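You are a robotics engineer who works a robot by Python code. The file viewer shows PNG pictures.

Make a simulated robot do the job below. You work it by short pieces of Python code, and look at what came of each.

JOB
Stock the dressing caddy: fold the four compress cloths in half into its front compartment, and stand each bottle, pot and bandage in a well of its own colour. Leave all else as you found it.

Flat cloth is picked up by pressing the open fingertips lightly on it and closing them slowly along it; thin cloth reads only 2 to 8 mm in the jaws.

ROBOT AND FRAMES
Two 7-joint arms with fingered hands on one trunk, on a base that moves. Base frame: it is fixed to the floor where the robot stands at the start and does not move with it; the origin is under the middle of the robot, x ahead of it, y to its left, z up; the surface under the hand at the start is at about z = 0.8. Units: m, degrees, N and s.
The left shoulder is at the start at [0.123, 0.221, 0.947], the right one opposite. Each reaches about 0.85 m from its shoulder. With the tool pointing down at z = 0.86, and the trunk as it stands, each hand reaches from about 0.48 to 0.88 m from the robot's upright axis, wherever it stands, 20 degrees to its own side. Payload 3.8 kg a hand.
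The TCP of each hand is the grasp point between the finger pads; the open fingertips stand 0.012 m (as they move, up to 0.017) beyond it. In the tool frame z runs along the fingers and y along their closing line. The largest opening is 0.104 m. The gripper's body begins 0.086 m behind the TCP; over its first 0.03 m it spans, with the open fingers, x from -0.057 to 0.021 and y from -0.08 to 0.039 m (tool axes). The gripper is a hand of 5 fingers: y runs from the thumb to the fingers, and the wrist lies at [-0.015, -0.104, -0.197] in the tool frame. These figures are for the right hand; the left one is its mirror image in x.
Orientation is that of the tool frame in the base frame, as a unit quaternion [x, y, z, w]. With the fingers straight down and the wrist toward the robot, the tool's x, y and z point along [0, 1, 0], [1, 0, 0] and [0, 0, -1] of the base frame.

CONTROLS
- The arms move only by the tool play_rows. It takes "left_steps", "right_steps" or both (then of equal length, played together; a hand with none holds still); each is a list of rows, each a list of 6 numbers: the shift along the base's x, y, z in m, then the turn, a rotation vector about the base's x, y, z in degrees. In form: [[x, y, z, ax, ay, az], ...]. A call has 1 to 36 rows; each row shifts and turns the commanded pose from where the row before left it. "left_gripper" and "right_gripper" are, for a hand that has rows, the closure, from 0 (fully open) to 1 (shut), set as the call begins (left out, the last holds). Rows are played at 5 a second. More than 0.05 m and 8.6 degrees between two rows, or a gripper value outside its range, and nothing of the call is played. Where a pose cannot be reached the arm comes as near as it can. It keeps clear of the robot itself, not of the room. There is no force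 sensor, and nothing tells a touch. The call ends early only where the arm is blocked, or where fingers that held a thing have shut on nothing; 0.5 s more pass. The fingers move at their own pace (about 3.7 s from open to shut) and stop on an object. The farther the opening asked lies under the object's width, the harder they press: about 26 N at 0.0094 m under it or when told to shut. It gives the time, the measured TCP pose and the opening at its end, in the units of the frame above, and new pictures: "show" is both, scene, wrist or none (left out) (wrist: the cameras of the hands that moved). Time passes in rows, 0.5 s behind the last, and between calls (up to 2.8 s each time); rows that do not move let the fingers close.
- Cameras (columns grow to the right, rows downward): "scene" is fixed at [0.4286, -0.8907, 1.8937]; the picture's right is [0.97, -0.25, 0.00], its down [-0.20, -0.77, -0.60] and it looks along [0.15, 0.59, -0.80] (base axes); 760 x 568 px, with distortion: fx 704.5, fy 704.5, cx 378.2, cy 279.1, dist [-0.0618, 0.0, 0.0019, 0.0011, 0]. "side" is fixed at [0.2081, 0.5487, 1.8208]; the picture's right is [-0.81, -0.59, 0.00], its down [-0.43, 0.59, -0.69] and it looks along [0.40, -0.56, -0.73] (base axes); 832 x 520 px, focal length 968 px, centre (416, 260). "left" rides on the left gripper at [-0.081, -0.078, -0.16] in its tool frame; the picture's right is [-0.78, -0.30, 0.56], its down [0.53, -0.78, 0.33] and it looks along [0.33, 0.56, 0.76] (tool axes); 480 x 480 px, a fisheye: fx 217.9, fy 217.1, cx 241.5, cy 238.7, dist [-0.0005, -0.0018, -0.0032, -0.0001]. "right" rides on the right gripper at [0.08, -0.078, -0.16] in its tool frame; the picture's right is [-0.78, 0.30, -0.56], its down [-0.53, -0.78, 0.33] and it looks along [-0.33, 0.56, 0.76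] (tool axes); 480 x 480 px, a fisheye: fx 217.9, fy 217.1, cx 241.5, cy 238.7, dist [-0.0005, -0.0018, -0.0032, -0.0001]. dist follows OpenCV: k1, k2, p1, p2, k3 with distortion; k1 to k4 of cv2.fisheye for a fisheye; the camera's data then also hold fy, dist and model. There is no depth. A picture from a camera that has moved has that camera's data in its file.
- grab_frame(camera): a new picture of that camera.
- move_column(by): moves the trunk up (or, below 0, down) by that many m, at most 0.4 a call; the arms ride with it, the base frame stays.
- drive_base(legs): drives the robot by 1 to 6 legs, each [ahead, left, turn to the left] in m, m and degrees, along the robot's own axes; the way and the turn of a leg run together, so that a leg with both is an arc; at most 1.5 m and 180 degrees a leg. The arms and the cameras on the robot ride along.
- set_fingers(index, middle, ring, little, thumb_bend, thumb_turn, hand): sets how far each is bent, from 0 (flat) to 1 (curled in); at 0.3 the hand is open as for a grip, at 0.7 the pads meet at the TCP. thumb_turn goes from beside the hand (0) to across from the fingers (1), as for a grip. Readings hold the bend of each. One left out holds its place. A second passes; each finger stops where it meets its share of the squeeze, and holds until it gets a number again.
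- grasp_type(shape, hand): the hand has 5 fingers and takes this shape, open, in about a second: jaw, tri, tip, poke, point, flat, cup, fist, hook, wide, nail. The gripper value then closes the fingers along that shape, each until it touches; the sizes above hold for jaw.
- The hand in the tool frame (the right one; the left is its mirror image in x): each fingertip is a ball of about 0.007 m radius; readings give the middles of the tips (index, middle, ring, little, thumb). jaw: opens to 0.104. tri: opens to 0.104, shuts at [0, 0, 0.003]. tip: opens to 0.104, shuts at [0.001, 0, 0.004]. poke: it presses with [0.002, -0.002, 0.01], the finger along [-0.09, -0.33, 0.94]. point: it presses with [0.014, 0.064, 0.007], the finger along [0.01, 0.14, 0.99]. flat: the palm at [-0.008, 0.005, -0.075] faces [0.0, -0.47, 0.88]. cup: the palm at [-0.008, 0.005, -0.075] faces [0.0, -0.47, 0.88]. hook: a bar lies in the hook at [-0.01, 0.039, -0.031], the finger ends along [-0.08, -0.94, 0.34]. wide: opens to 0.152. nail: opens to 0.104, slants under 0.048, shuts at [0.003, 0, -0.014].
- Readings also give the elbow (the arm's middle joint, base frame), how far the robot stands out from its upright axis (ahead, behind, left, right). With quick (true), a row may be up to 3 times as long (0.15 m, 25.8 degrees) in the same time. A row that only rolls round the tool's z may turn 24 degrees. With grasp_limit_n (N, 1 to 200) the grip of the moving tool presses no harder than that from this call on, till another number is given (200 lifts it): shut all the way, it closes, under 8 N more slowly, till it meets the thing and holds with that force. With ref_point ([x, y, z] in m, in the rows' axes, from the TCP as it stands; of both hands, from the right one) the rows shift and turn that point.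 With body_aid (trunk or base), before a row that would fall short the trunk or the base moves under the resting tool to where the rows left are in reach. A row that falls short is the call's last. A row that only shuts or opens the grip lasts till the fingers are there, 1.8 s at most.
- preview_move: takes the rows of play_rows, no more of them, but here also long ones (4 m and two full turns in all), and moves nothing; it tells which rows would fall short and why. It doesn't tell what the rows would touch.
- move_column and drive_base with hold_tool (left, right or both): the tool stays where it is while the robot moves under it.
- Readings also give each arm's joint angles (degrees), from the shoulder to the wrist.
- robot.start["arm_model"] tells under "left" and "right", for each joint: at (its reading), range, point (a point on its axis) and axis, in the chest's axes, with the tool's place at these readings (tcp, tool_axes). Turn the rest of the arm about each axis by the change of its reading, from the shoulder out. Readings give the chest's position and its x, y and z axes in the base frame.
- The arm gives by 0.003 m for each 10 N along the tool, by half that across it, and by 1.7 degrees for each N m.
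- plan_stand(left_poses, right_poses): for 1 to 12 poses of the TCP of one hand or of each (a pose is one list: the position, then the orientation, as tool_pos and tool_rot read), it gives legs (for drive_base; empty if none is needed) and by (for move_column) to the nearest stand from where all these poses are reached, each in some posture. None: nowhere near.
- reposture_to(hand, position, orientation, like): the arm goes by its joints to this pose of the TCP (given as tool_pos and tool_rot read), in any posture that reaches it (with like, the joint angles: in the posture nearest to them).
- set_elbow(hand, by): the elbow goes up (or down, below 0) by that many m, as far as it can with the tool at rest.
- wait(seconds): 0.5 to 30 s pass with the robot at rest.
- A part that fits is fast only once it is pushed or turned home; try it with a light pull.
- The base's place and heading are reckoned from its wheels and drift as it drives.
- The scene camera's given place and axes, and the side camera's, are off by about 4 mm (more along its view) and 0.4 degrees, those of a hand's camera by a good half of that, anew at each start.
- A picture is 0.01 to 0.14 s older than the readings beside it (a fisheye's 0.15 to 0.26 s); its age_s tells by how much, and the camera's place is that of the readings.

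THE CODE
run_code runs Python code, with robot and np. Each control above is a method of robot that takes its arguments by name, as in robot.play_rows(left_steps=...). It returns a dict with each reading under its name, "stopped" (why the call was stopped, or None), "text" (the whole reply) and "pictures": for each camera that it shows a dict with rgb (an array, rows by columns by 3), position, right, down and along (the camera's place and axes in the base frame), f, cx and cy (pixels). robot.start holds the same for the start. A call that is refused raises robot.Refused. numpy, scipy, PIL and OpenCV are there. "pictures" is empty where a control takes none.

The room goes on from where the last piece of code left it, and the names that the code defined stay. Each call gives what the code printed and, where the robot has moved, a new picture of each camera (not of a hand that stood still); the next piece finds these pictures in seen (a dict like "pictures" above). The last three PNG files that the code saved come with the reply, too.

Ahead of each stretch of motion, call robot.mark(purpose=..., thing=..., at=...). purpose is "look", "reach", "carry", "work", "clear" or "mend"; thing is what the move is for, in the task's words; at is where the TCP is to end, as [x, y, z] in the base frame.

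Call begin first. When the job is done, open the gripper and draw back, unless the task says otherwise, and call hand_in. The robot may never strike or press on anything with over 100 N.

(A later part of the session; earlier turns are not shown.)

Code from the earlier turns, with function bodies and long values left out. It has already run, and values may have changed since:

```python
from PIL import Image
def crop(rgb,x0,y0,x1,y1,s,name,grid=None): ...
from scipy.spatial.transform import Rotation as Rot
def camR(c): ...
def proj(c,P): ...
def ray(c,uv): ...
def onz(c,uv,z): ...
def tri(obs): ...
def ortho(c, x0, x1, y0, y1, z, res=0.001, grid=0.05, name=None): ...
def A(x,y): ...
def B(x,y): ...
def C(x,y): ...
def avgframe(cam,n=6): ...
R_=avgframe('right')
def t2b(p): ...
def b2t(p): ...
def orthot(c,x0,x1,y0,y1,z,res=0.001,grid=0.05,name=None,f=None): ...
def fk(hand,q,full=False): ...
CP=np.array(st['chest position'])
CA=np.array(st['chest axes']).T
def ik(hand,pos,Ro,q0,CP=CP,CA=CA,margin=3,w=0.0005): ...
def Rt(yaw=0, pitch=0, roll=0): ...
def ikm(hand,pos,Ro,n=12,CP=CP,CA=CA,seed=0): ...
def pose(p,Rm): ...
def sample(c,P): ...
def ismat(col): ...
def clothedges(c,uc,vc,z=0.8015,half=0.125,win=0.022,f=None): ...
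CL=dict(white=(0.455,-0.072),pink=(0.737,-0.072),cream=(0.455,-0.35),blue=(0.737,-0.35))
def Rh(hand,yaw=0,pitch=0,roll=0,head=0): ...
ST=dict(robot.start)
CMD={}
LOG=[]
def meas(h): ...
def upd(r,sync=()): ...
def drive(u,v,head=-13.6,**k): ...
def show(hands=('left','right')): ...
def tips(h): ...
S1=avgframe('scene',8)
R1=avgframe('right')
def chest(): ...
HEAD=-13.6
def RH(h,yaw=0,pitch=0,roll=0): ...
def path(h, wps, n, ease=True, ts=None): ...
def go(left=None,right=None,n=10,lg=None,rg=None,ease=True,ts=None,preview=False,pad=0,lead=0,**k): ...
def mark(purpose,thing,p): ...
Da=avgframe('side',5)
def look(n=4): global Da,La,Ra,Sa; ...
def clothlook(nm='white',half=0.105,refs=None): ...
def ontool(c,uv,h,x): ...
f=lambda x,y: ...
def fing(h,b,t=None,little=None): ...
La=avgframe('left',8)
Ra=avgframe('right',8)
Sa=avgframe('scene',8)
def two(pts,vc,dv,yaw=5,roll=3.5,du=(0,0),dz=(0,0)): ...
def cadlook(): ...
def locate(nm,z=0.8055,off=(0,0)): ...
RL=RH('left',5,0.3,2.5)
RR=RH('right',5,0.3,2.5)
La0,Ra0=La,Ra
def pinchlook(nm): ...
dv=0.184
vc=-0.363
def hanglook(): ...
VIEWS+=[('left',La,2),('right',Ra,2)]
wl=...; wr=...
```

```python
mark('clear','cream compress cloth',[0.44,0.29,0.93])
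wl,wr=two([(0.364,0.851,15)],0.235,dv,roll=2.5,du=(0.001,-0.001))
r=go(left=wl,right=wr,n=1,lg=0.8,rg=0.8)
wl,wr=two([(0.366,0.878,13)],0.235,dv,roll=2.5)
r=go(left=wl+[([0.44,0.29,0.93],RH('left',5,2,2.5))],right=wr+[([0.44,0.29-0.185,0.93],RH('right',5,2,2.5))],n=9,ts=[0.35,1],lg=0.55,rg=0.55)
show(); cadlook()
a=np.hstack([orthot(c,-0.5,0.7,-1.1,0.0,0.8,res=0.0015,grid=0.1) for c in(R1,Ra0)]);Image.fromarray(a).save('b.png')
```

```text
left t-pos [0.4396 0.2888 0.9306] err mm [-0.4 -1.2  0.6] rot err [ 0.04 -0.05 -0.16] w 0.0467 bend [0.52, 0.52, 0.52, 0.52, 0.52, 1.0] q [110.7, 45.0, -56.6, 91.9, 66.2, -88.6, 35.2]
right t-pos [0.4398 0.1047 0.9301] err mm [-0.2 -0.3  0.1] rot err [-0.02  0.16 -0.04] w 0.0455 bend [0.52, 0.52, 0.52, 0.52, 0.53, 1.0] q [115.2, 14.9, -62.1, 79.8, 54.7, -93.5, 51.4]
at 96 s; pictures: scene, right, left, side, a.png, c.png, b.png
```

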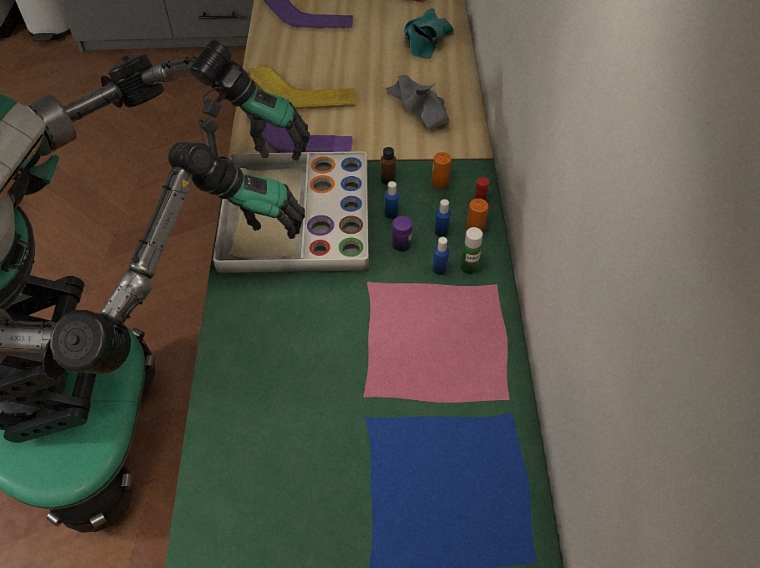

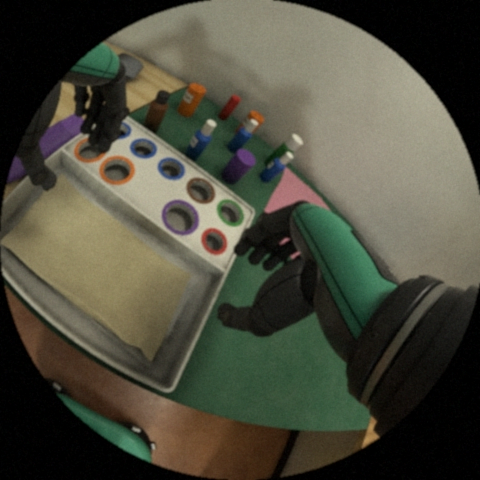

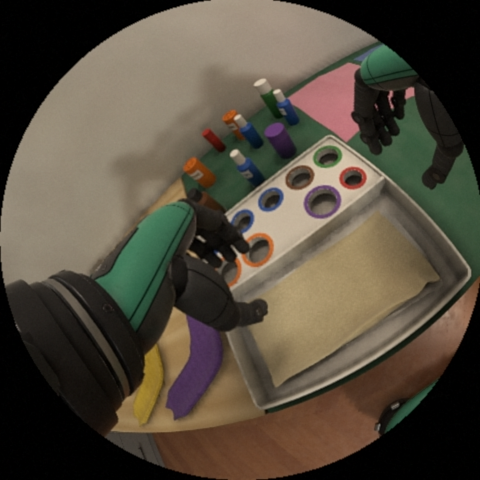

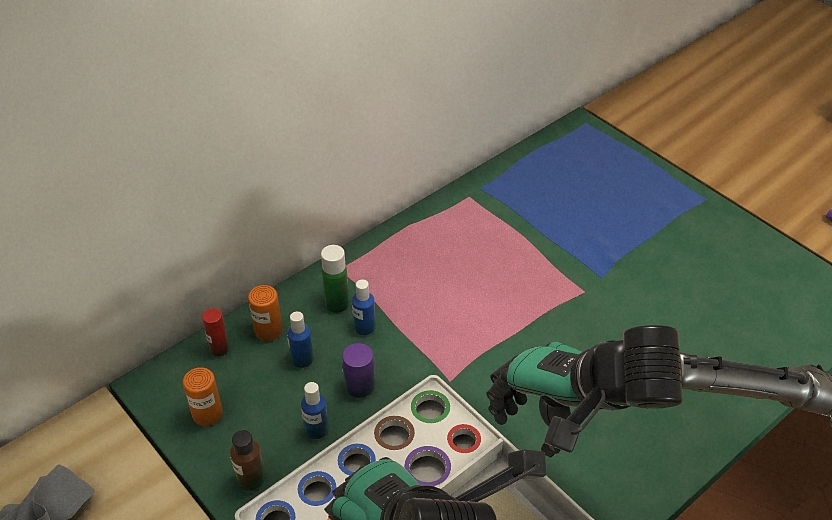

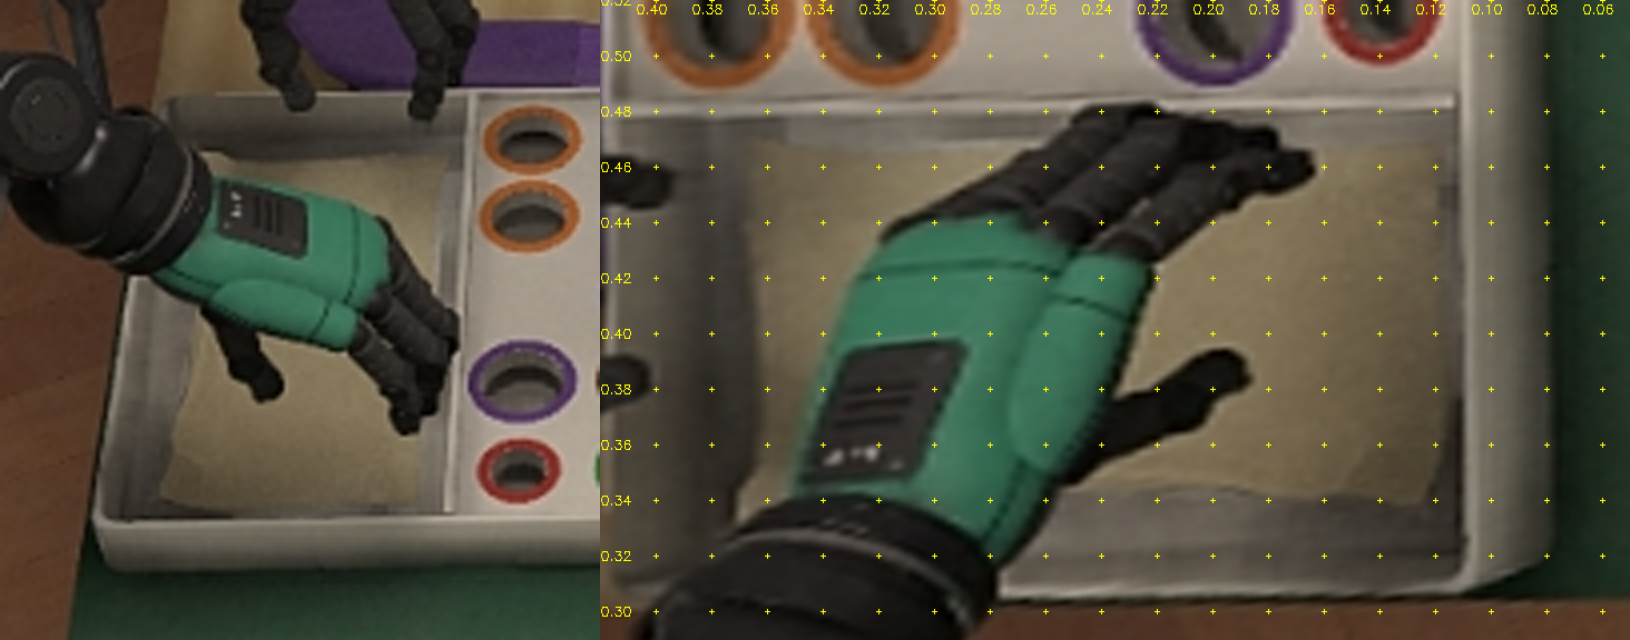

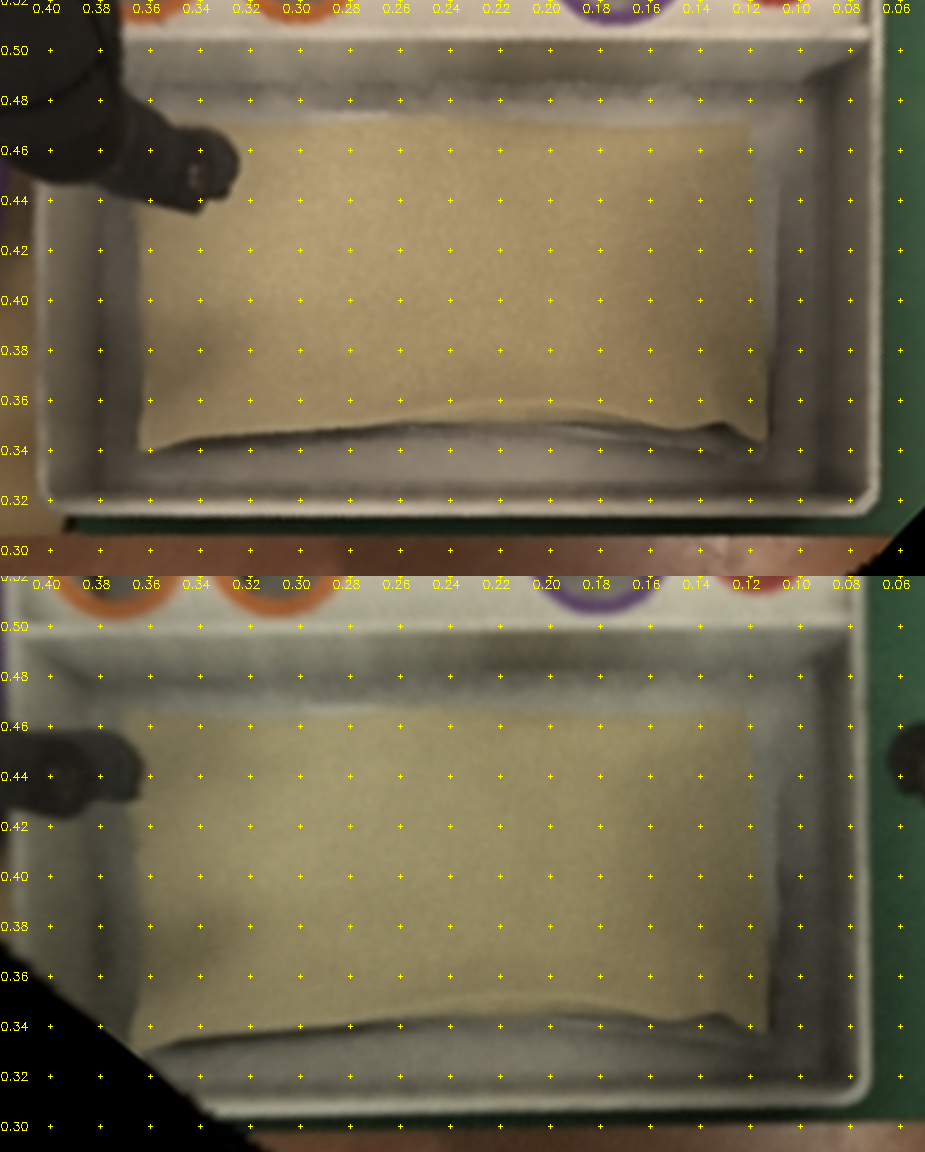

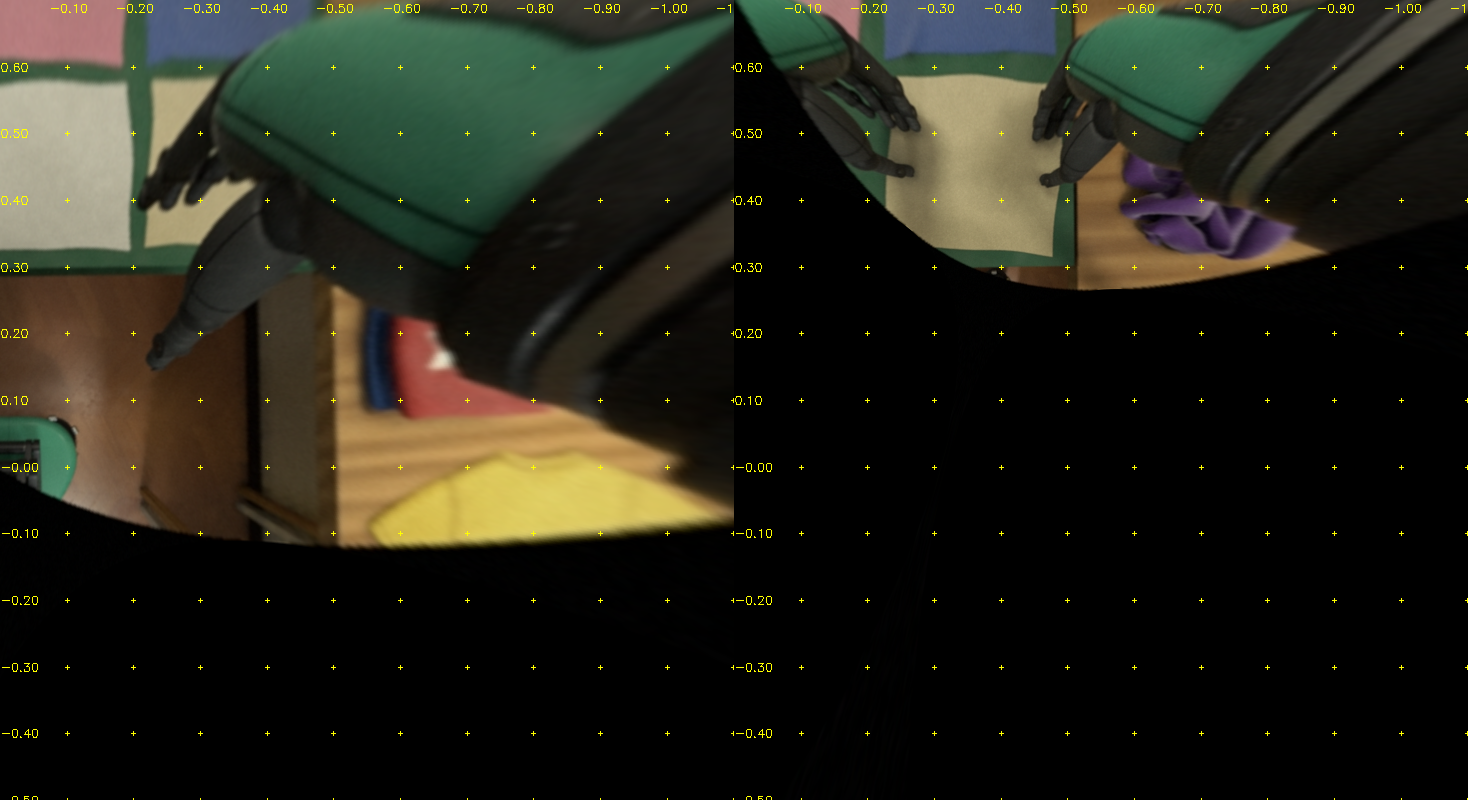

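```python
VIEWS+=[('left',La,2),('right',Ra,2)]
for l in LOG:
    if 'right_elbow' in l and b2t(l['right_elbow'])[1]<-0.5: print(l['clock'],b2t(l['right_elbow']).round(3))
def chest_at(u0,v0):
    Rz=Rot.from_euler('z',HEAD,degrees=True).as_matrix(); return t2b([u0,v0,0])+Rz@CP,Rz@CA
for nm,(u0,v0),pl_,pr_ in(('blue',(0.02,-0.2),[0.752,-0.258],[0.757,-0.442]),('blue',(0.05,-0.2),[0.752,-0.258],[0.757,-0.442]),('pink',(0.02,0.0),[0.755,0.005],[0.748,-0.175])):
    cp,ca=chest_at(u0,v0)
    for z in(0.815,0.985):
      for h,p,q0 in(('left',pl_,[110,8,-72,72,53,-83,55]),('right',pr_,[95,50,-53,93,63,-78,30]),('right',pr_,[120,50,-70,93,75,-78,30])):
        q,e=ik(h,t2b(p+[z]),RH(h,5,0,2.5),np.array(q0,float),cp,ca); print(nm,u0,z,h,q.round(0),round(e,1),'elbow',b2t(cp+ca@fk(h,q,True)[2][3]).round(3))
a=np.hstack([crop(R_['rgb'],280,370,400,480,5,'a.png',10),crop(Ra0['rgb'],270,340,390,450,5,'a.png',10)]);Image.fromarray(a).save('a.png')
crop(R1['rgb'],140,300,420,480,4,'b.png',20)
print(b2t(R_['position']),b2t(Ra0['position']))
print(b2t(onz(S1,[[150,370],[125,490],[60,528],[100,322]],0.1)).round(3))
```

```text
71.4 [ 0.102 -0.637  0.91 ]
73.3 [ 0.088 -0.646  0.9  ]
74.6 [ 0.082 -0.652  0.9  ]
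77.0 [ 0.081 -0.653  0.9  ]
77.9 [ 0.081 -0.653  0.9  ]
79.9 [ 0.095 -0.644  0.915]
blue 0.02 0.815 left [111.   4. -72.  60.  52. -77.  49.] 0.0 elbow [0.436 0.015 0.941]
blue 0.02 0.815 right [ 98.  43. -55.  78.  60. -76.  24.] 0.0 elbow [ 0.371 -0.601  0.903]
blue 0.02 0.815 right [111.  47. -75.  78.  71. -68.  28.] 0.0 elbow [ 0.364 -0.614  0.944]
blue 0.02 0.985 left [129.  -9. -61.  34.  56. -86.  34.] 0.0 elbow [ 0.414 -0.047  1.037]
blue 0.02 0.985 right [115.  29. -43.  60.  55. -95.  14.] 0.0 elbow [ 0.407 -0.545  0.977]
blue 0.02 0.985 right [128.  36. -70.  60.  76. -84.  19.] 0.0 elbow [ 0.385 -0.57   1.019]
blue 0.05 0.815 left [109.   9. -73.  70.  52. -81.  55.] 0.0 elbow [0.466 0.037 0.935]
blue 0.05 0.815 right [ 96.  48. -54.  88.  61. -77.  28.] 0.0 elbow [ 0.382 -0.621  0.898]
blue 0.05 0.815 right [110.  52. -75.  88.  71. -69.  32.] 0.0 elbow [ 0.375 -0.634  0.943]
blue 0.05 0.985 left [124.  -3. -56.  51.  51. -93.  41.] 0.0 elbow [ 0.456 -0.018  1.015]
blue 0.05 0.985 right [113.  35. -44.  71.  59. -97.  19.] 0.0 elbow [ 0.425 -0.57   0.966]
blue 0.05 0.985 right [127.  42. -70.  71.  77. -86.  24.] 0.0 elbow [ 0.4   -0.595  1.012]
pink 0.02 0.815 left [109.  15. -71.  69.  54. -77.  47.] 0.0 elbow [0.432 0.269 0.933]
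pink 0.02 0.815 right [101.  38. -60.  82.  58. -78.  33.] 0.0 elbow [ 0.386 -0.38   0.906]
pink 0.02 0.815 right [112.  41. -76.  82.  67. -70.  37.] 0.0 elbow [ 0.381 -0.392  0.945]
pink 0.02 0.985 left [124.   3. -56.  48.  53. -90.  33.] 0.0 elbow [0.428 0.211 1.014]
pink 0.02 0.985 right [118.  26. -51.  65.  58. -94.  24.] 0.0 elbow [ 0.412 -0.331  0.985]
pink 0.02 0.985 right [128.  32. -71.  65.  74. -85.  28.] 0.0 elbow [ 0.396 -0.35   1.022]
[ 0.38331172 -0.06406355  1.1303    ] [ 0.37339463 -0.39178444  0.9781    ]
[[-0.033  0.27   0.1  ]
 [-0.034 -0.092  0.1  ]
 [-0.184 -0.194  0.1  ]
 [-0.221  0.441  0.1  ]]
at 96 s; pictures: a.png, b.png
```

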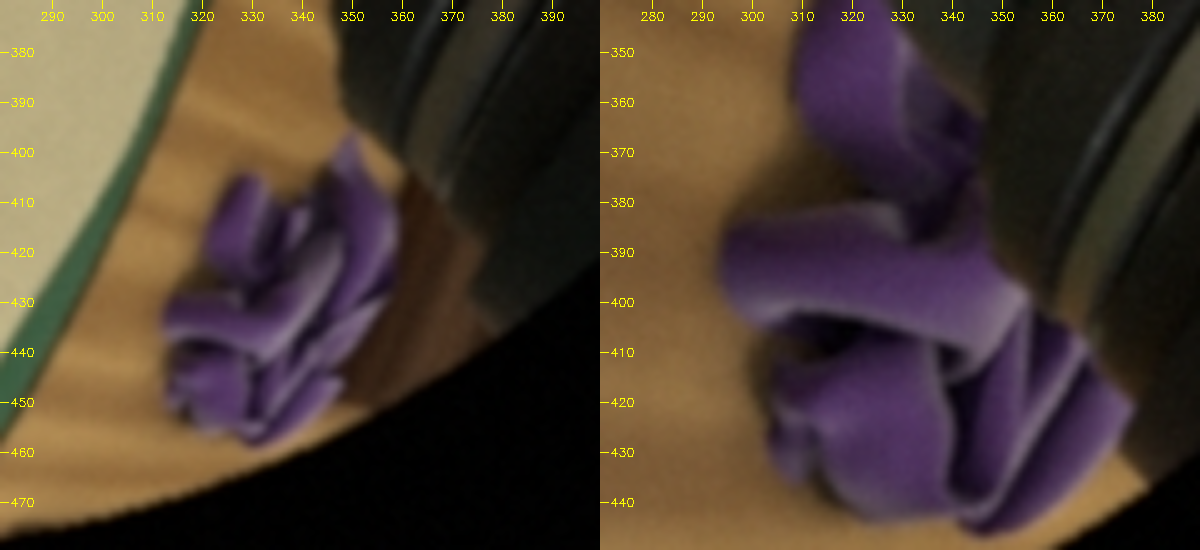

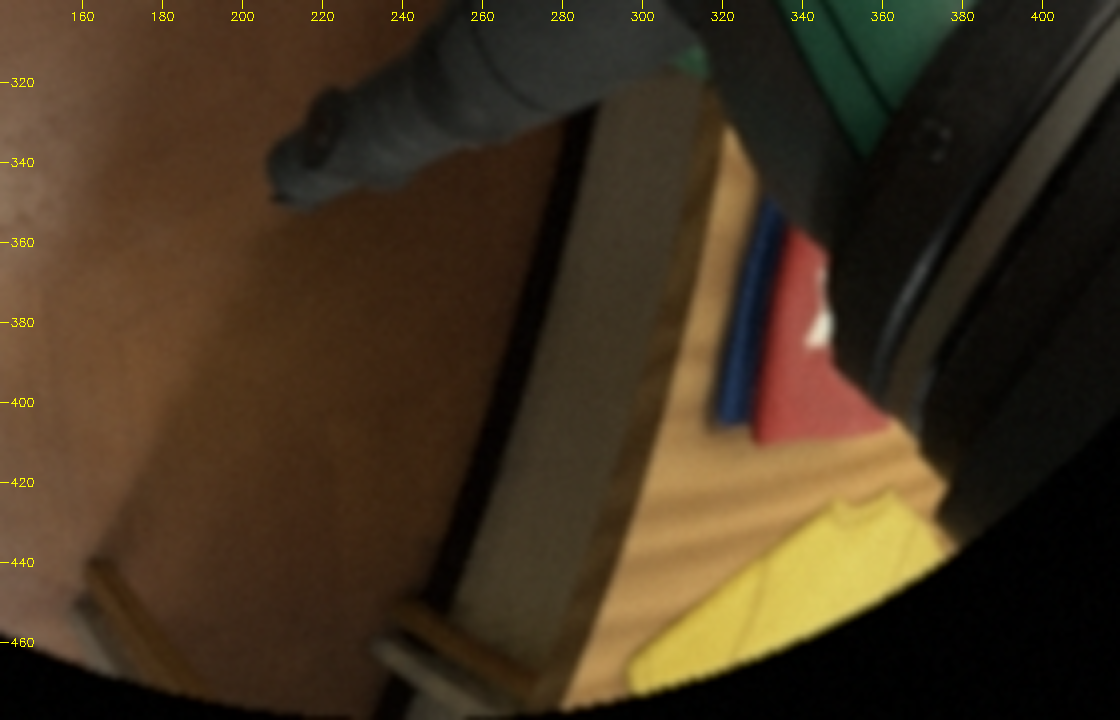

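```python
mark('reach','blue compress cloth',[0.752,-0.26,0.815])
u0,v0,_=b2t(np.r_[ST['robot x, y, heading'][:2],0])
r=go(left=[([u0+0.70,v0-0.058,0.90],RH('left',5,0.3,2.5))],right=[([u0+0.70,v0-0.244,0.90],RH('right',5,0.3,2.5))],n=11); show()
print('elbow',b2t(ST['right_elbow']))
r=robot.set_elbow(hand='right',by=0.08); upd(r); show(); print('elbow',b2t(ST['right_elbow']))
```

```text
left t-pos [0.4667 0.0328 0.9003] err mm [-0.2 -1.   0.3] rot err [ 0.01 -0.03 -0.04] w 0.0467 bend [0.52, 0.52, 0.52, 0.52, 0.52, 1.0] q [116.7, 5.1, -67.3, 65.3, 54.9, -86.8, 50.1]
right t-pos [ 0.4672 -0.1525  0.9   ] err mm [ 0.3 -0.3  0. ] rot err [-0.23  0.13 -0.  ] w 0.0455 bend [0.52, 0.52, 0.52, 0.52, 0.53, 1.0] q [106.1, 46.4, -54.0, 84.9, 65.2, -85.8, 26.8]
elbow [ 0.11128621 -0.32391415  0.9371    ]
left t-pos [0.4668 0.0328 0.9   ] err mm [-0.1 -1.   0. ] rot err [ 0.01 -0.03 -0.04] w 0.0467 bend [0.52, 0.52, 0.52, 0.52, 0.52, 1.0] q [116.8, 5.1, -67.2, 65.3, 54.9, -86.9, 50.1]
right t-pos [ 0.4675 -0.1521  0.8996] err mm [ 0.6  0.1 -0.4] rot err [-0.16  0.22 -0.16] w 0.0455 bend [0.52, 0.52, 0.52, 0.52, 0.53, 1.0] q [133.4, 51.6, -93.4, 84.7, 84.8, -69.8, 31.2]
elbow [ 0.08526579 -0.33926302  1.0152    ]
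at 101 s; pictures: scene, right, left, side
```

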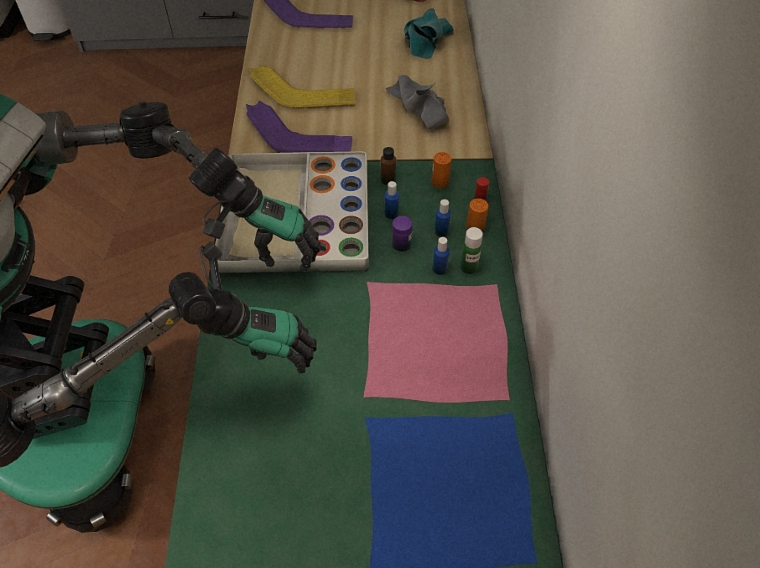

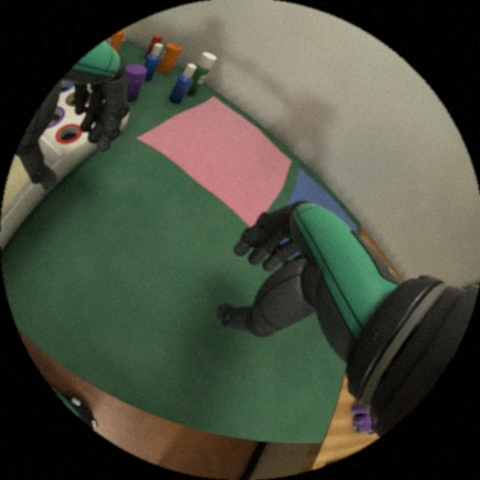

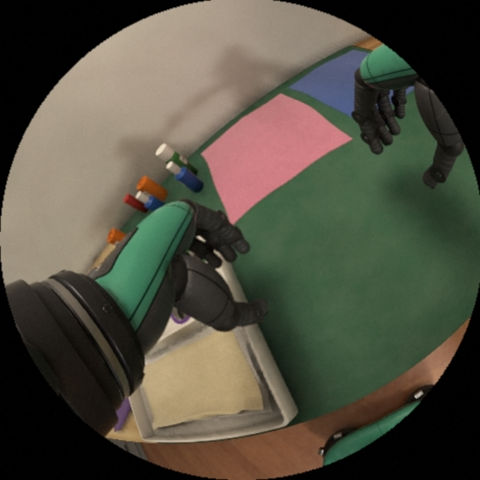

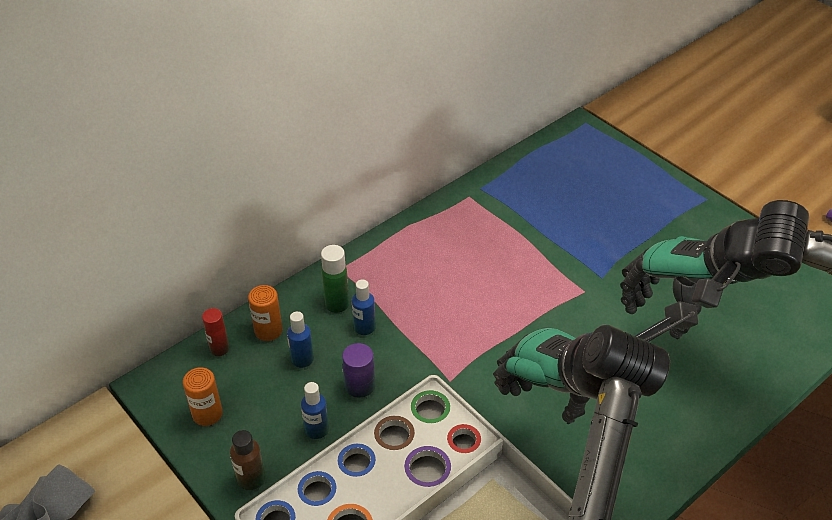

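```python
r=drive(0.04,-0.188); print(ST['robot x, y, heading'],b2t(np.r_[ST['robot x, y, heading'][:2],0])); show()
RL=RH('left',5,0.3,2.5);RR=RH('right',5,0.3,2.5)
r=go(left=[([0.751,-0.262,0.845],RL)],right=[([0.754,-0.446,0.845],RR)],n=6); show(); print('elbow',b2t(ST['right_elbow']),b2t(ST['left_elbow']))
locate('blue')
```

```text
[-0.0031, -0.2008, -13.7] [ 0.04420346 -0.19589871  0.        ]
left t-pos [ 0.7426 -0.2567  0.9007] err mm [0. 0. 0.] rot err [0. 0. 0.] w 0.0467 bend [0.52, 0.52, 0.52, 0.52, 0.52, 1.0] q [116.8, 5.1, -67.2, 65.3, 54.9, -86.9, 50.1]
right t-pos [ 0.7418 -0.4419  0.9005] err mm [0. 0. 0.] rot err [0. 0. 0.] w 0.0455 bend [0.52, 0.52, 0.52, 0.52, 0.53, 1.0] q [133.3, 51.7, -93.1, 84.7, 84.8, -69.9, 31.2]
left t-pos [ 0.7511 -0.2626  0.8447] err mm [ 0.1 -0.6 -0.3] rot err [ 0.01 -0.03 -0.04] w 0.0467 bend [0.52, 0.52, 0.52, 0.52, 0.52, 1.0] q [111.4, 5.3, -69.4, 66.3, 51.2, -82.9, 52.2]
right t-pos [ 0.7544 -0.4471  0.8452] err mm [ 0.4 -1.1  0.2] rot err [-0.08 -0.26 -0.01] w 0.0455 bend [0.52, 0.52, 0.52, 0.52, 0.53, 1.0] q [127.3, 52.7, -93.9, 85.4, 81.3, -63.7, 31.4]
elbow [ 0.36146079 -0.63079213  0.9931    ] [0.46109591 0.02523051 0.947     ]
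left mid [   nan    nan    nan    nan 0.75   0.7497 0.7502 0.7492 0.7481 0.7465
    nan    nan] len 0.2483 far 0.8719 near 0.6235 L -0.2356 R -0.4829
right mid [   nan 0.7445 0.7452 0.7465 0.747  0.7469 0.7467 0.7462 0.7438    nan
    nan    nan] len 0.2507 far 0.8697 near 0.6203 L nan R -0.4834
scene mid [0.7418    nan    nan    nan    nan    nan 0.7447 0.7439 0.7425    nan
    nan    nan] len 0.2506 far 0.8673 near 0.6180 L -0.2273 R nan
at 106 s; pictures: scene, right, left, side, a.png
```

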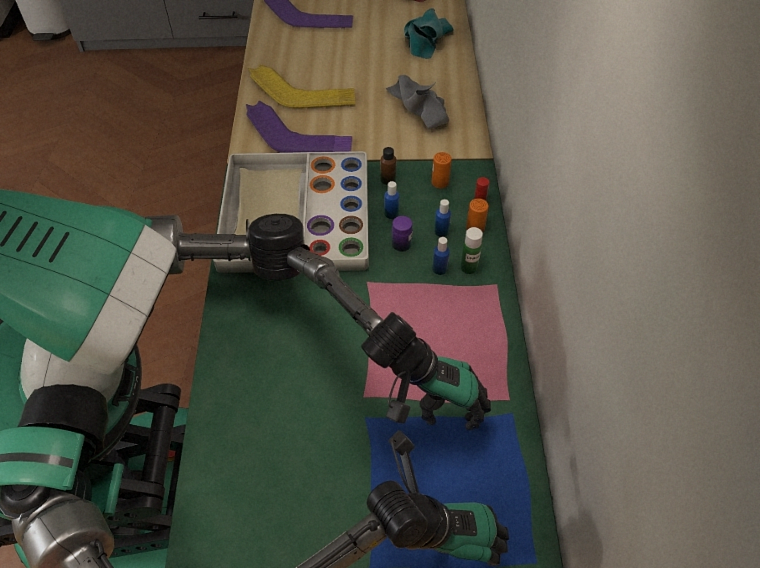

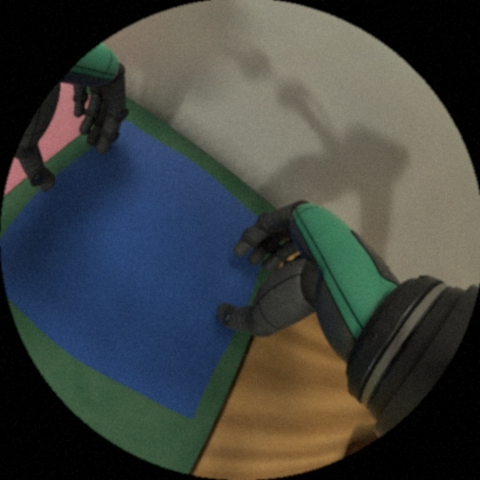

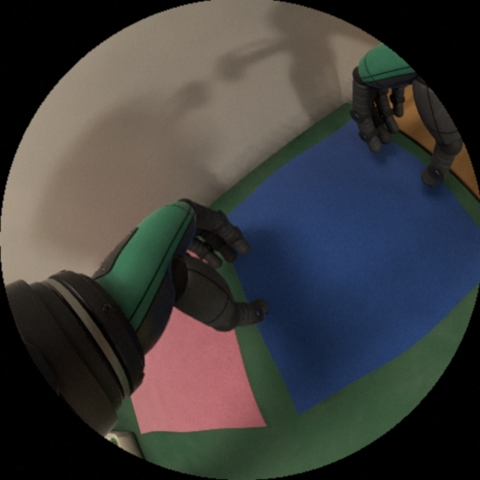

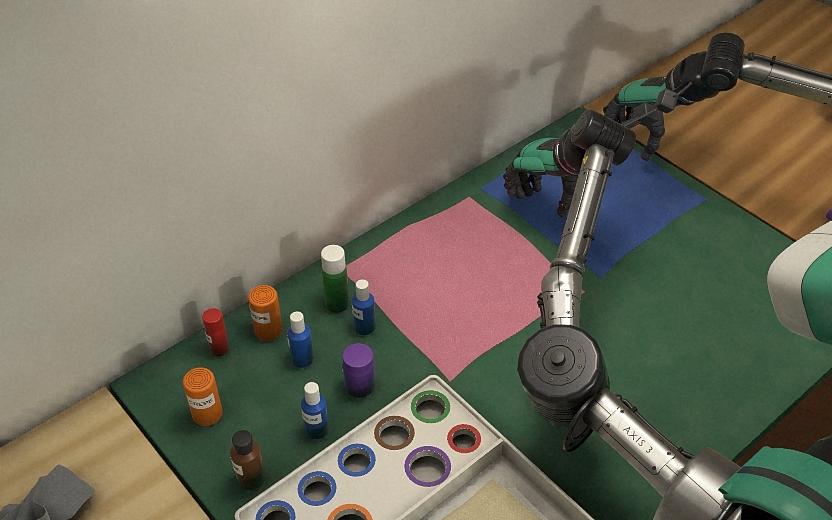

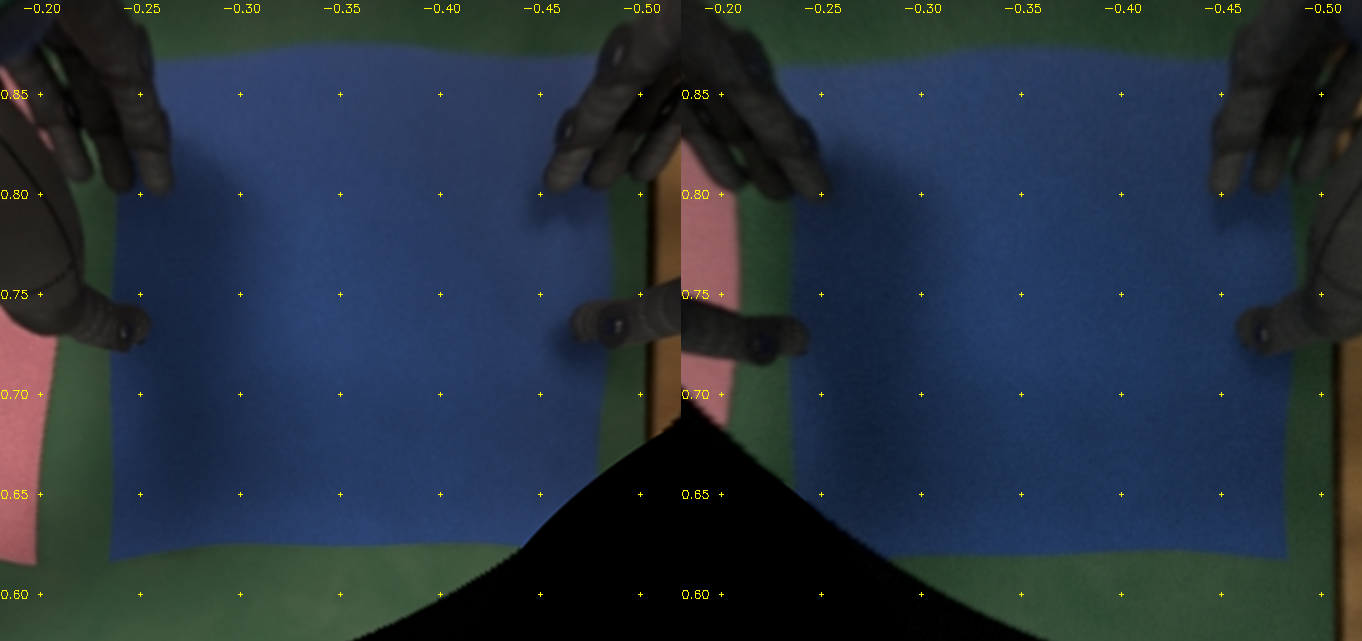

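```python
pl=np.array([0.7575,-0.270,0.8137]);pr=np.array([0.756,-0.454,0.8156])
r=go(left=[(pl+[0,0,0.008],RL),(pl,RL)],right=[(pr+[0,0,0.008],RR),(pr,RR)],n=7,ts=[0.6,1]); show()
errs={h:b2t(meas(h)[0]-CMD[h][0])[2] for h in('left','right')}
if all(0.0011<e<0.0026 for e in errs.values()):
    look(); La0,Ra0=La,Ra
    mark('work','fold blue compress cloth',pl+[-0.011,0,0])
    pl=pl+[-0.011,0,-0.0003];pr=pr+[-0.011,0,-0.0005]
    r=go(left=[(pl,RL)],right=[(pr,RR)],n=4,ease=False,lg=0.82,rg=0.82); show(); print(ST['clock'])
    pinchlook('blue')
```

```text
left t-pos [ 0.7576 -0.2702  0.8158] err mm [ 0.1 -0.2  2.1] rot err [ 0.02 -0.19 -0.03] w 0.047 bend [0.52, 0.52, 0.52, 0.52, 0.52, 1.0] q [108.8, 3.9, -70.7, 64.3, 48.9, -79.8, 52.7]
right t-pos [ 0.7561 -0.4553  0.8167] err mm [ 0.1 -1.3  1.1] rot err [-0.08 -0.26 -0.01] w 0.0455 bend [0.52, 0.52, 0.52, 0.52, 0.53, 1.0] q [125.6, 53.9, -96.2, 85.9, 80.4, -59.8, 31.4]
left t-pos [ 0.7468 -0.2707  0.8133] err mm [ 0.3 -0.7 -0.1] rot err [ 0.01 -0.03 -0.04] w 0.0154 bend [0.7, 0.68, 0.64, 0.66, 0.76, 1.0] q [108.1, 5.2, -70.7, 68.0, 48.6, -81.2, 54.5]
right t-pos [ 0.7455 -0.4554  0.8172] err mm [ 0.5 -1.4  2.1] rot err [-0.12 -0.51 -0.02] w 0.0191 bend [0.63, 0.6, 0.63, 0.63, 0.64, 1.0] q [125.8, 55.9, -96.0, 89.2, 79.5, -60.2, 32.8]
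109.1
far [-15. -15. -14. -14. -14. -14. -14. -15. -14. -14.  nan  nan] near [nan nan nan nan nan nan  4.  5. nan nan nan 10.]
far [ nan -20. -18. -18. -18. -17. -17. -17. -16. -15. -15.  nan] near [-1. -1.  0.  1.  2.  2.  3. nan nan nan nan nan]
at 111 s; pictures: scene, right, left, side, a.png
```

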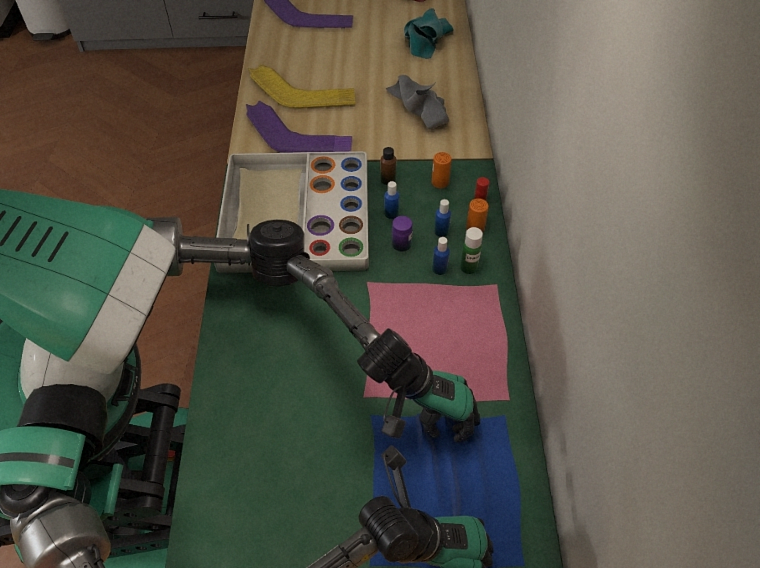

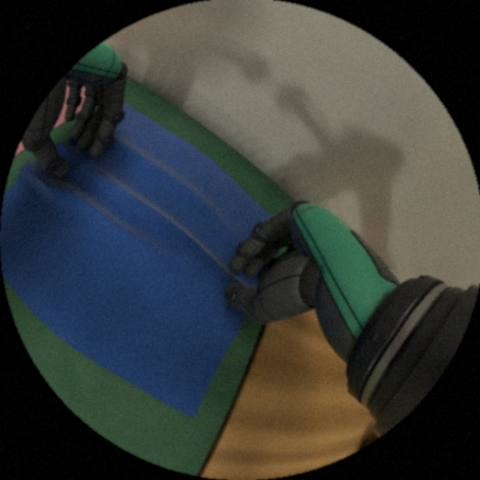

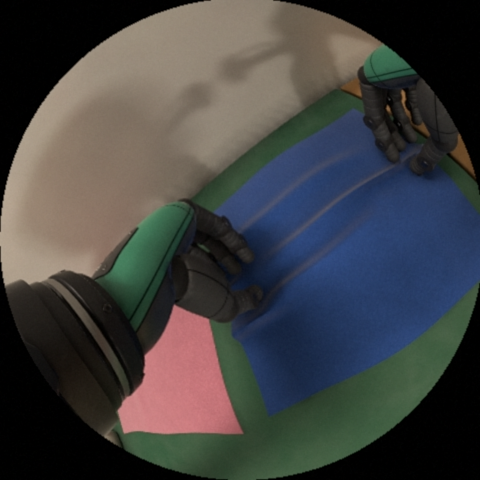

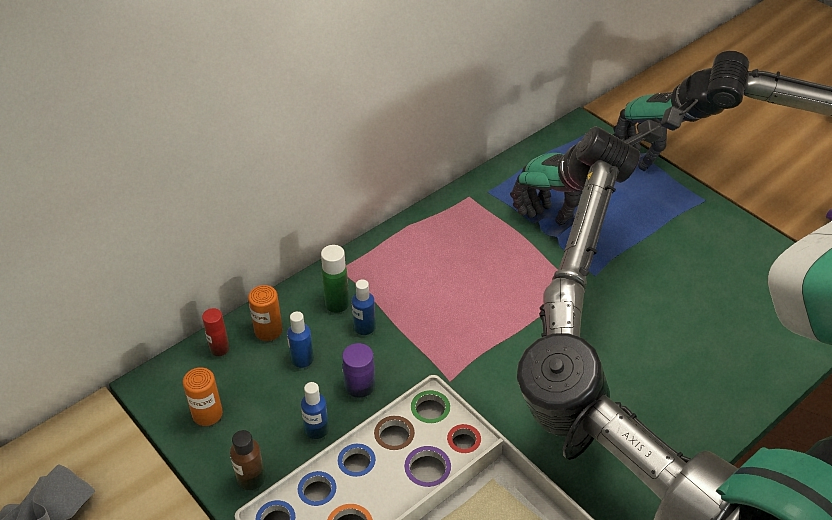

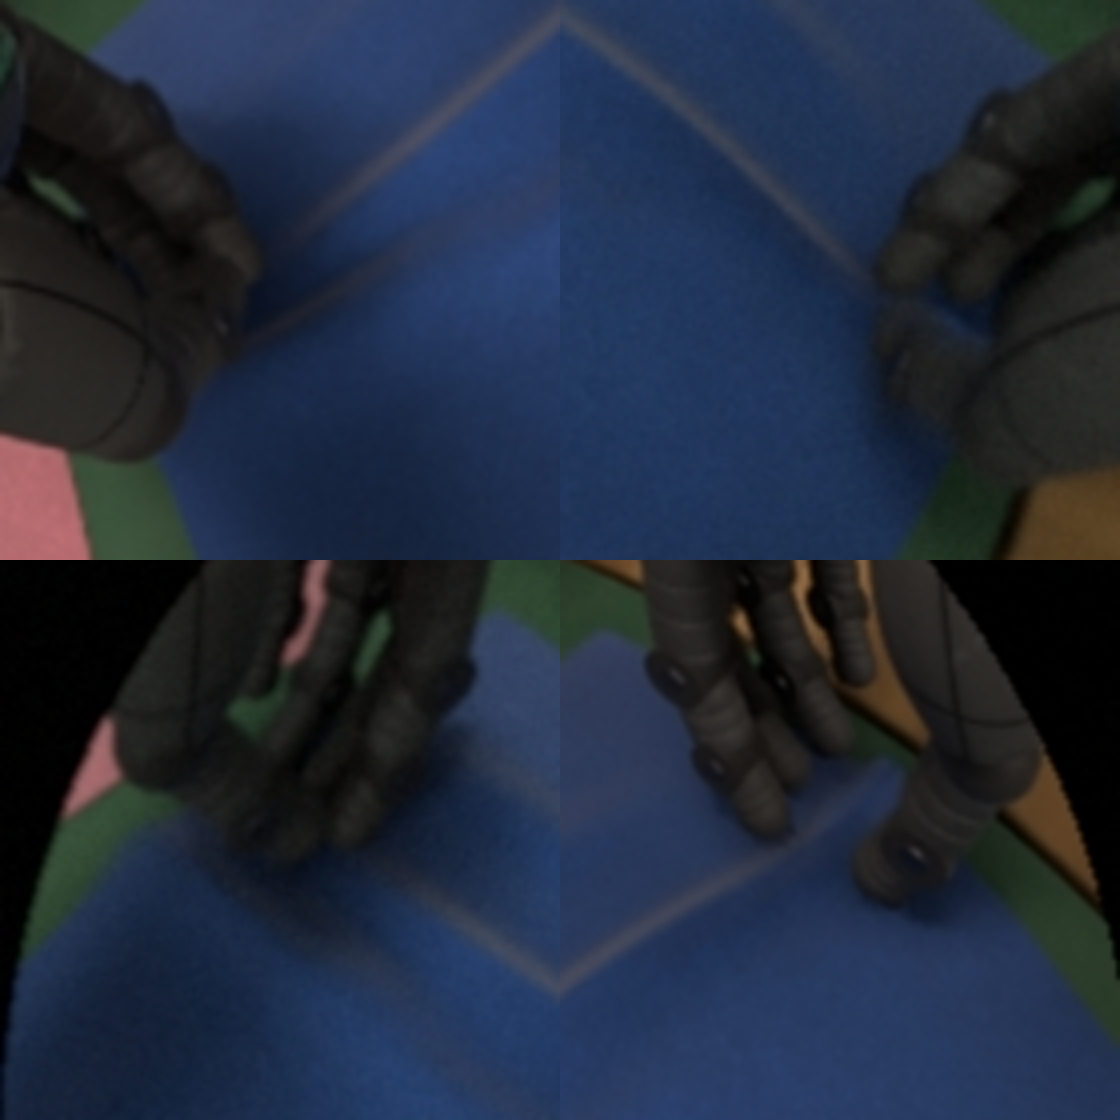

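```python
def pinchlook(nm,gain=1.0):
    look(); u,v=CL[nm]
    a=np.hstack([crop(La['rgb'],190,200,330,340,4,'a.png'),crop(Ra['rgb'],150,200,290,340,4,'a.png')])
    b=np.hstack([crop(Ra['rgb'],0,90,140,230,4,'a.png'),crop(La['rgb'],340,90,480,230,4,'a.png')]);Image.fromarray(np.clip(np.vstack([a,b])*gain,0,255).astype(np.uint8)).save('a.png')
    for c,ref in((La,La0),(Ra,Ra0)):
        e=clothedges(c,u,v,half=0.108,win=0.035,z=0.8055);e0=clothedges(ref,u,v,z=0.8055)
        print('far',((e['far']-e0['far'])*1000)[::2].round(0),'near',((e['near']-e0['near'])*1000)[::2].round(0))
    Image.fromarray(np.clip(np.hstack([orthot(c,u-0.14,u+0.14,v-0.17,v+0.15,0.81,res=0.0005) for c in(Sa,Da)])*gain,0,255).astype(np.uint8)).save('b.png')
pinchlook('blue',1.8)
print(LOG[-1]['left_fingertips'],LOG[-1]['right_fingertips'])
```

```text
far [-19. -18. -17. -16. -16. -16. -15. -16. -15. -14.  nan  nan] near [nan nan nan nan nan nan  4.  5.  6. nan nan 10.]
far [ nan -20. -18. -17. -17. -16. -16. -17. -16. -15. -15.  nan] near [-0. -0.  1.  2.  2.  3.  3. nan nan nan nan nan]
[[-0.0058, 0.009, 0.0027], [0.0112, 0.0127, 0.0017], [0.0273, 0.014, 0.0012], [0.0435, 0.0142, -0.0124], [0.0006, 0.0033, -0.0036]] [[0.006, 0.0159, 0.0041], [-0.0106, 0.0201, 0.0037], [-0.0266, 0.0168, 0.001], [-0.042, 0.018, -0.0124], [-0.0011, -0.0165, 0.0032]]
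at 111 s; pictures: a.png, b.png
```

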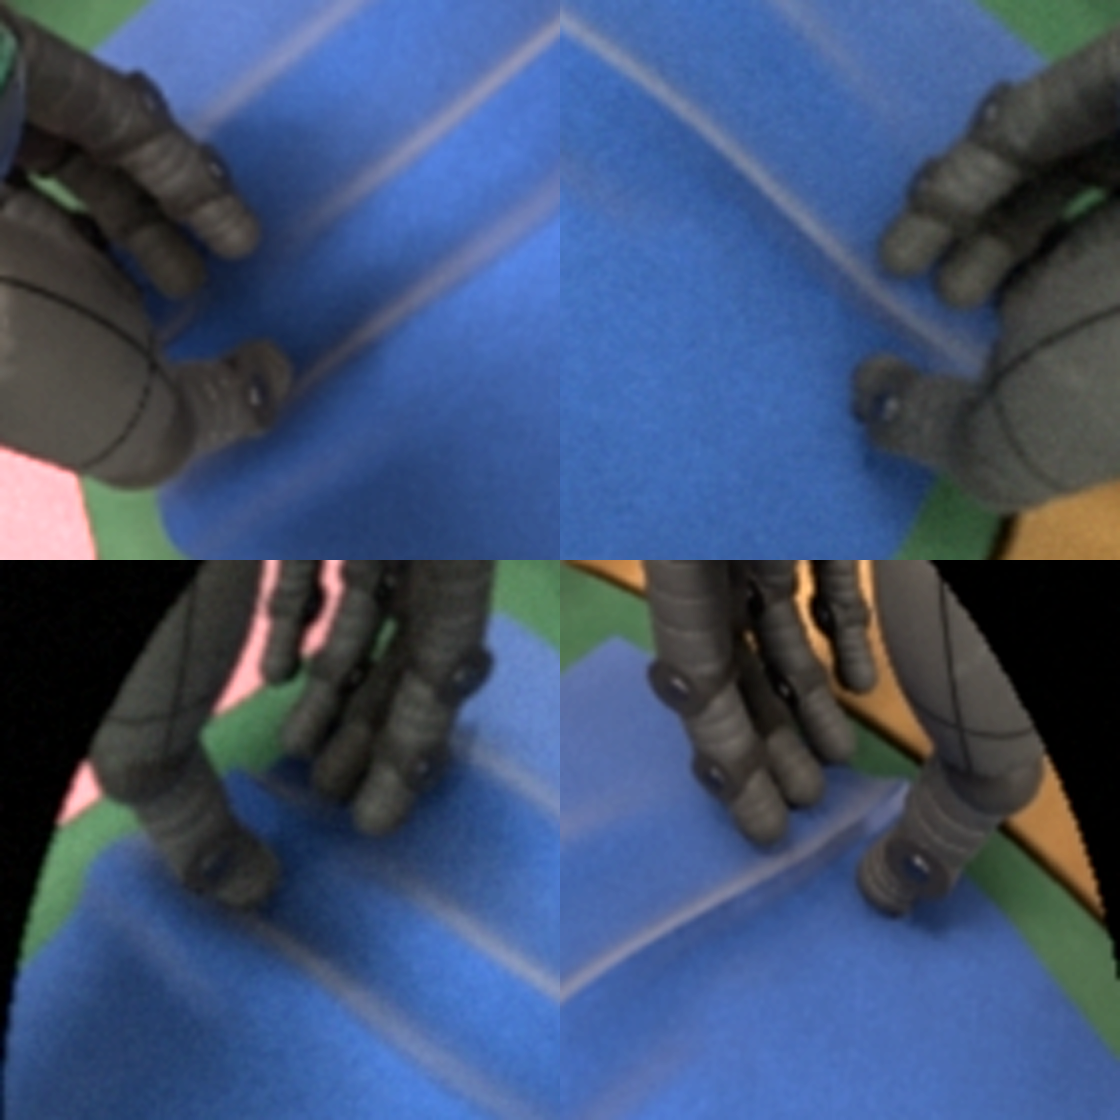

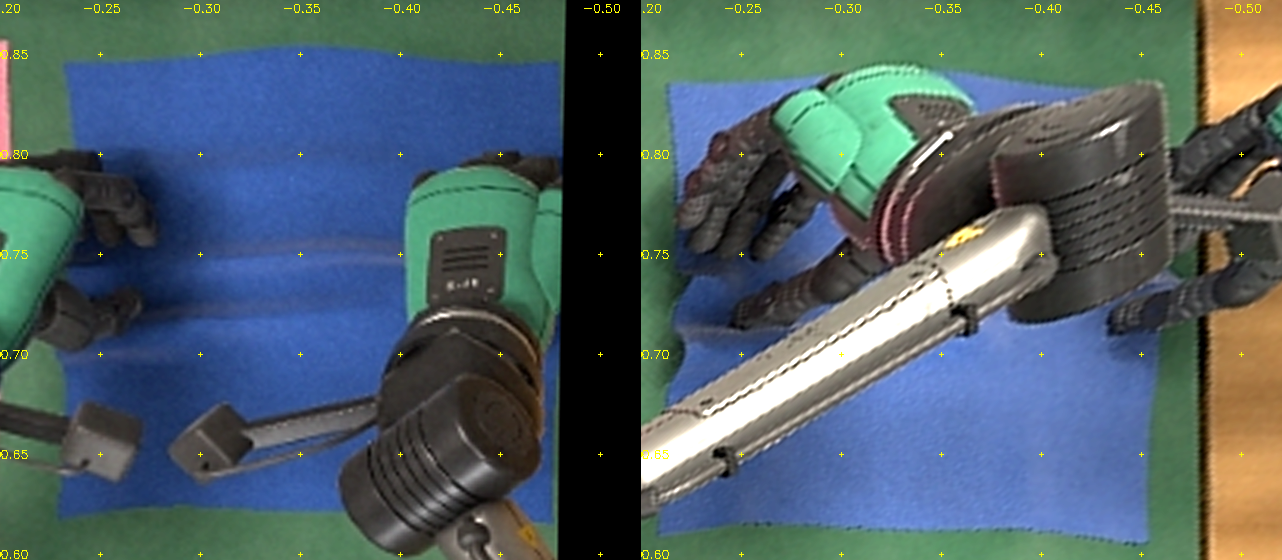

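```python
fing('right',0.725);fing('left',0.725)
show(); pinchlook('blue',1.8)
```

```text
right 0.725 [0.71, 0.72, 0.72, 0.7, 0.7, 1.0] w 0.0 err [-0.9 -1.9  1.5] [[0.0064, 0.003], [0.0041, 0.0004], [-0.0077, 0.0025]]
left 0.725 [0.71, 0.71, 0.72, 0.7, 0.71, 1.0] w 0.0 err [-0.2 -0.9  1.7] [[0.0036, 0.0011], [0.0038, 0.0009], [-0.0061, 0.0033]]
left t-pos [ 0.7463 -0.2709  0.8151] err mm [-0.2 -0.9  1.7] rot err [-0.07 -0.11 -0.04] w 0.0 bend [0.71, 0.71, 0.72, 0.7, 0.71, 1.0] q [108.3, 5.2, -70.6, 68.0, 48.7, -81.3, 54.5]
right t-pos [ 0.7443 -0.4559  0.8166] err mm [-0.7 -1.9  1.5] rot err [-0.08 -0.26 -0.01] w 0.0 bend [0.71, 0.72, 0.72, 0.7, 0.7, 1.0] q [125.8, 55.9, -96.0, 89.2, 79.7, -60.5, 32.8]
far [-24. -23. -21. -20. -20. -19. -18. -18. -17. -17.  nan  nan] near [nan nan nan nan nan nan  5.  6. nan nan nan  8.]
far [ nan -24. -22. -22. -20. -19. -19. -19. -18. -17. -17.  nan] near [ 4.  4.  4.  4.  4.  4.  4. nan nan nan nan nan]
at 113 s; pictures: scene, right, left, side, a.png, b.png
```

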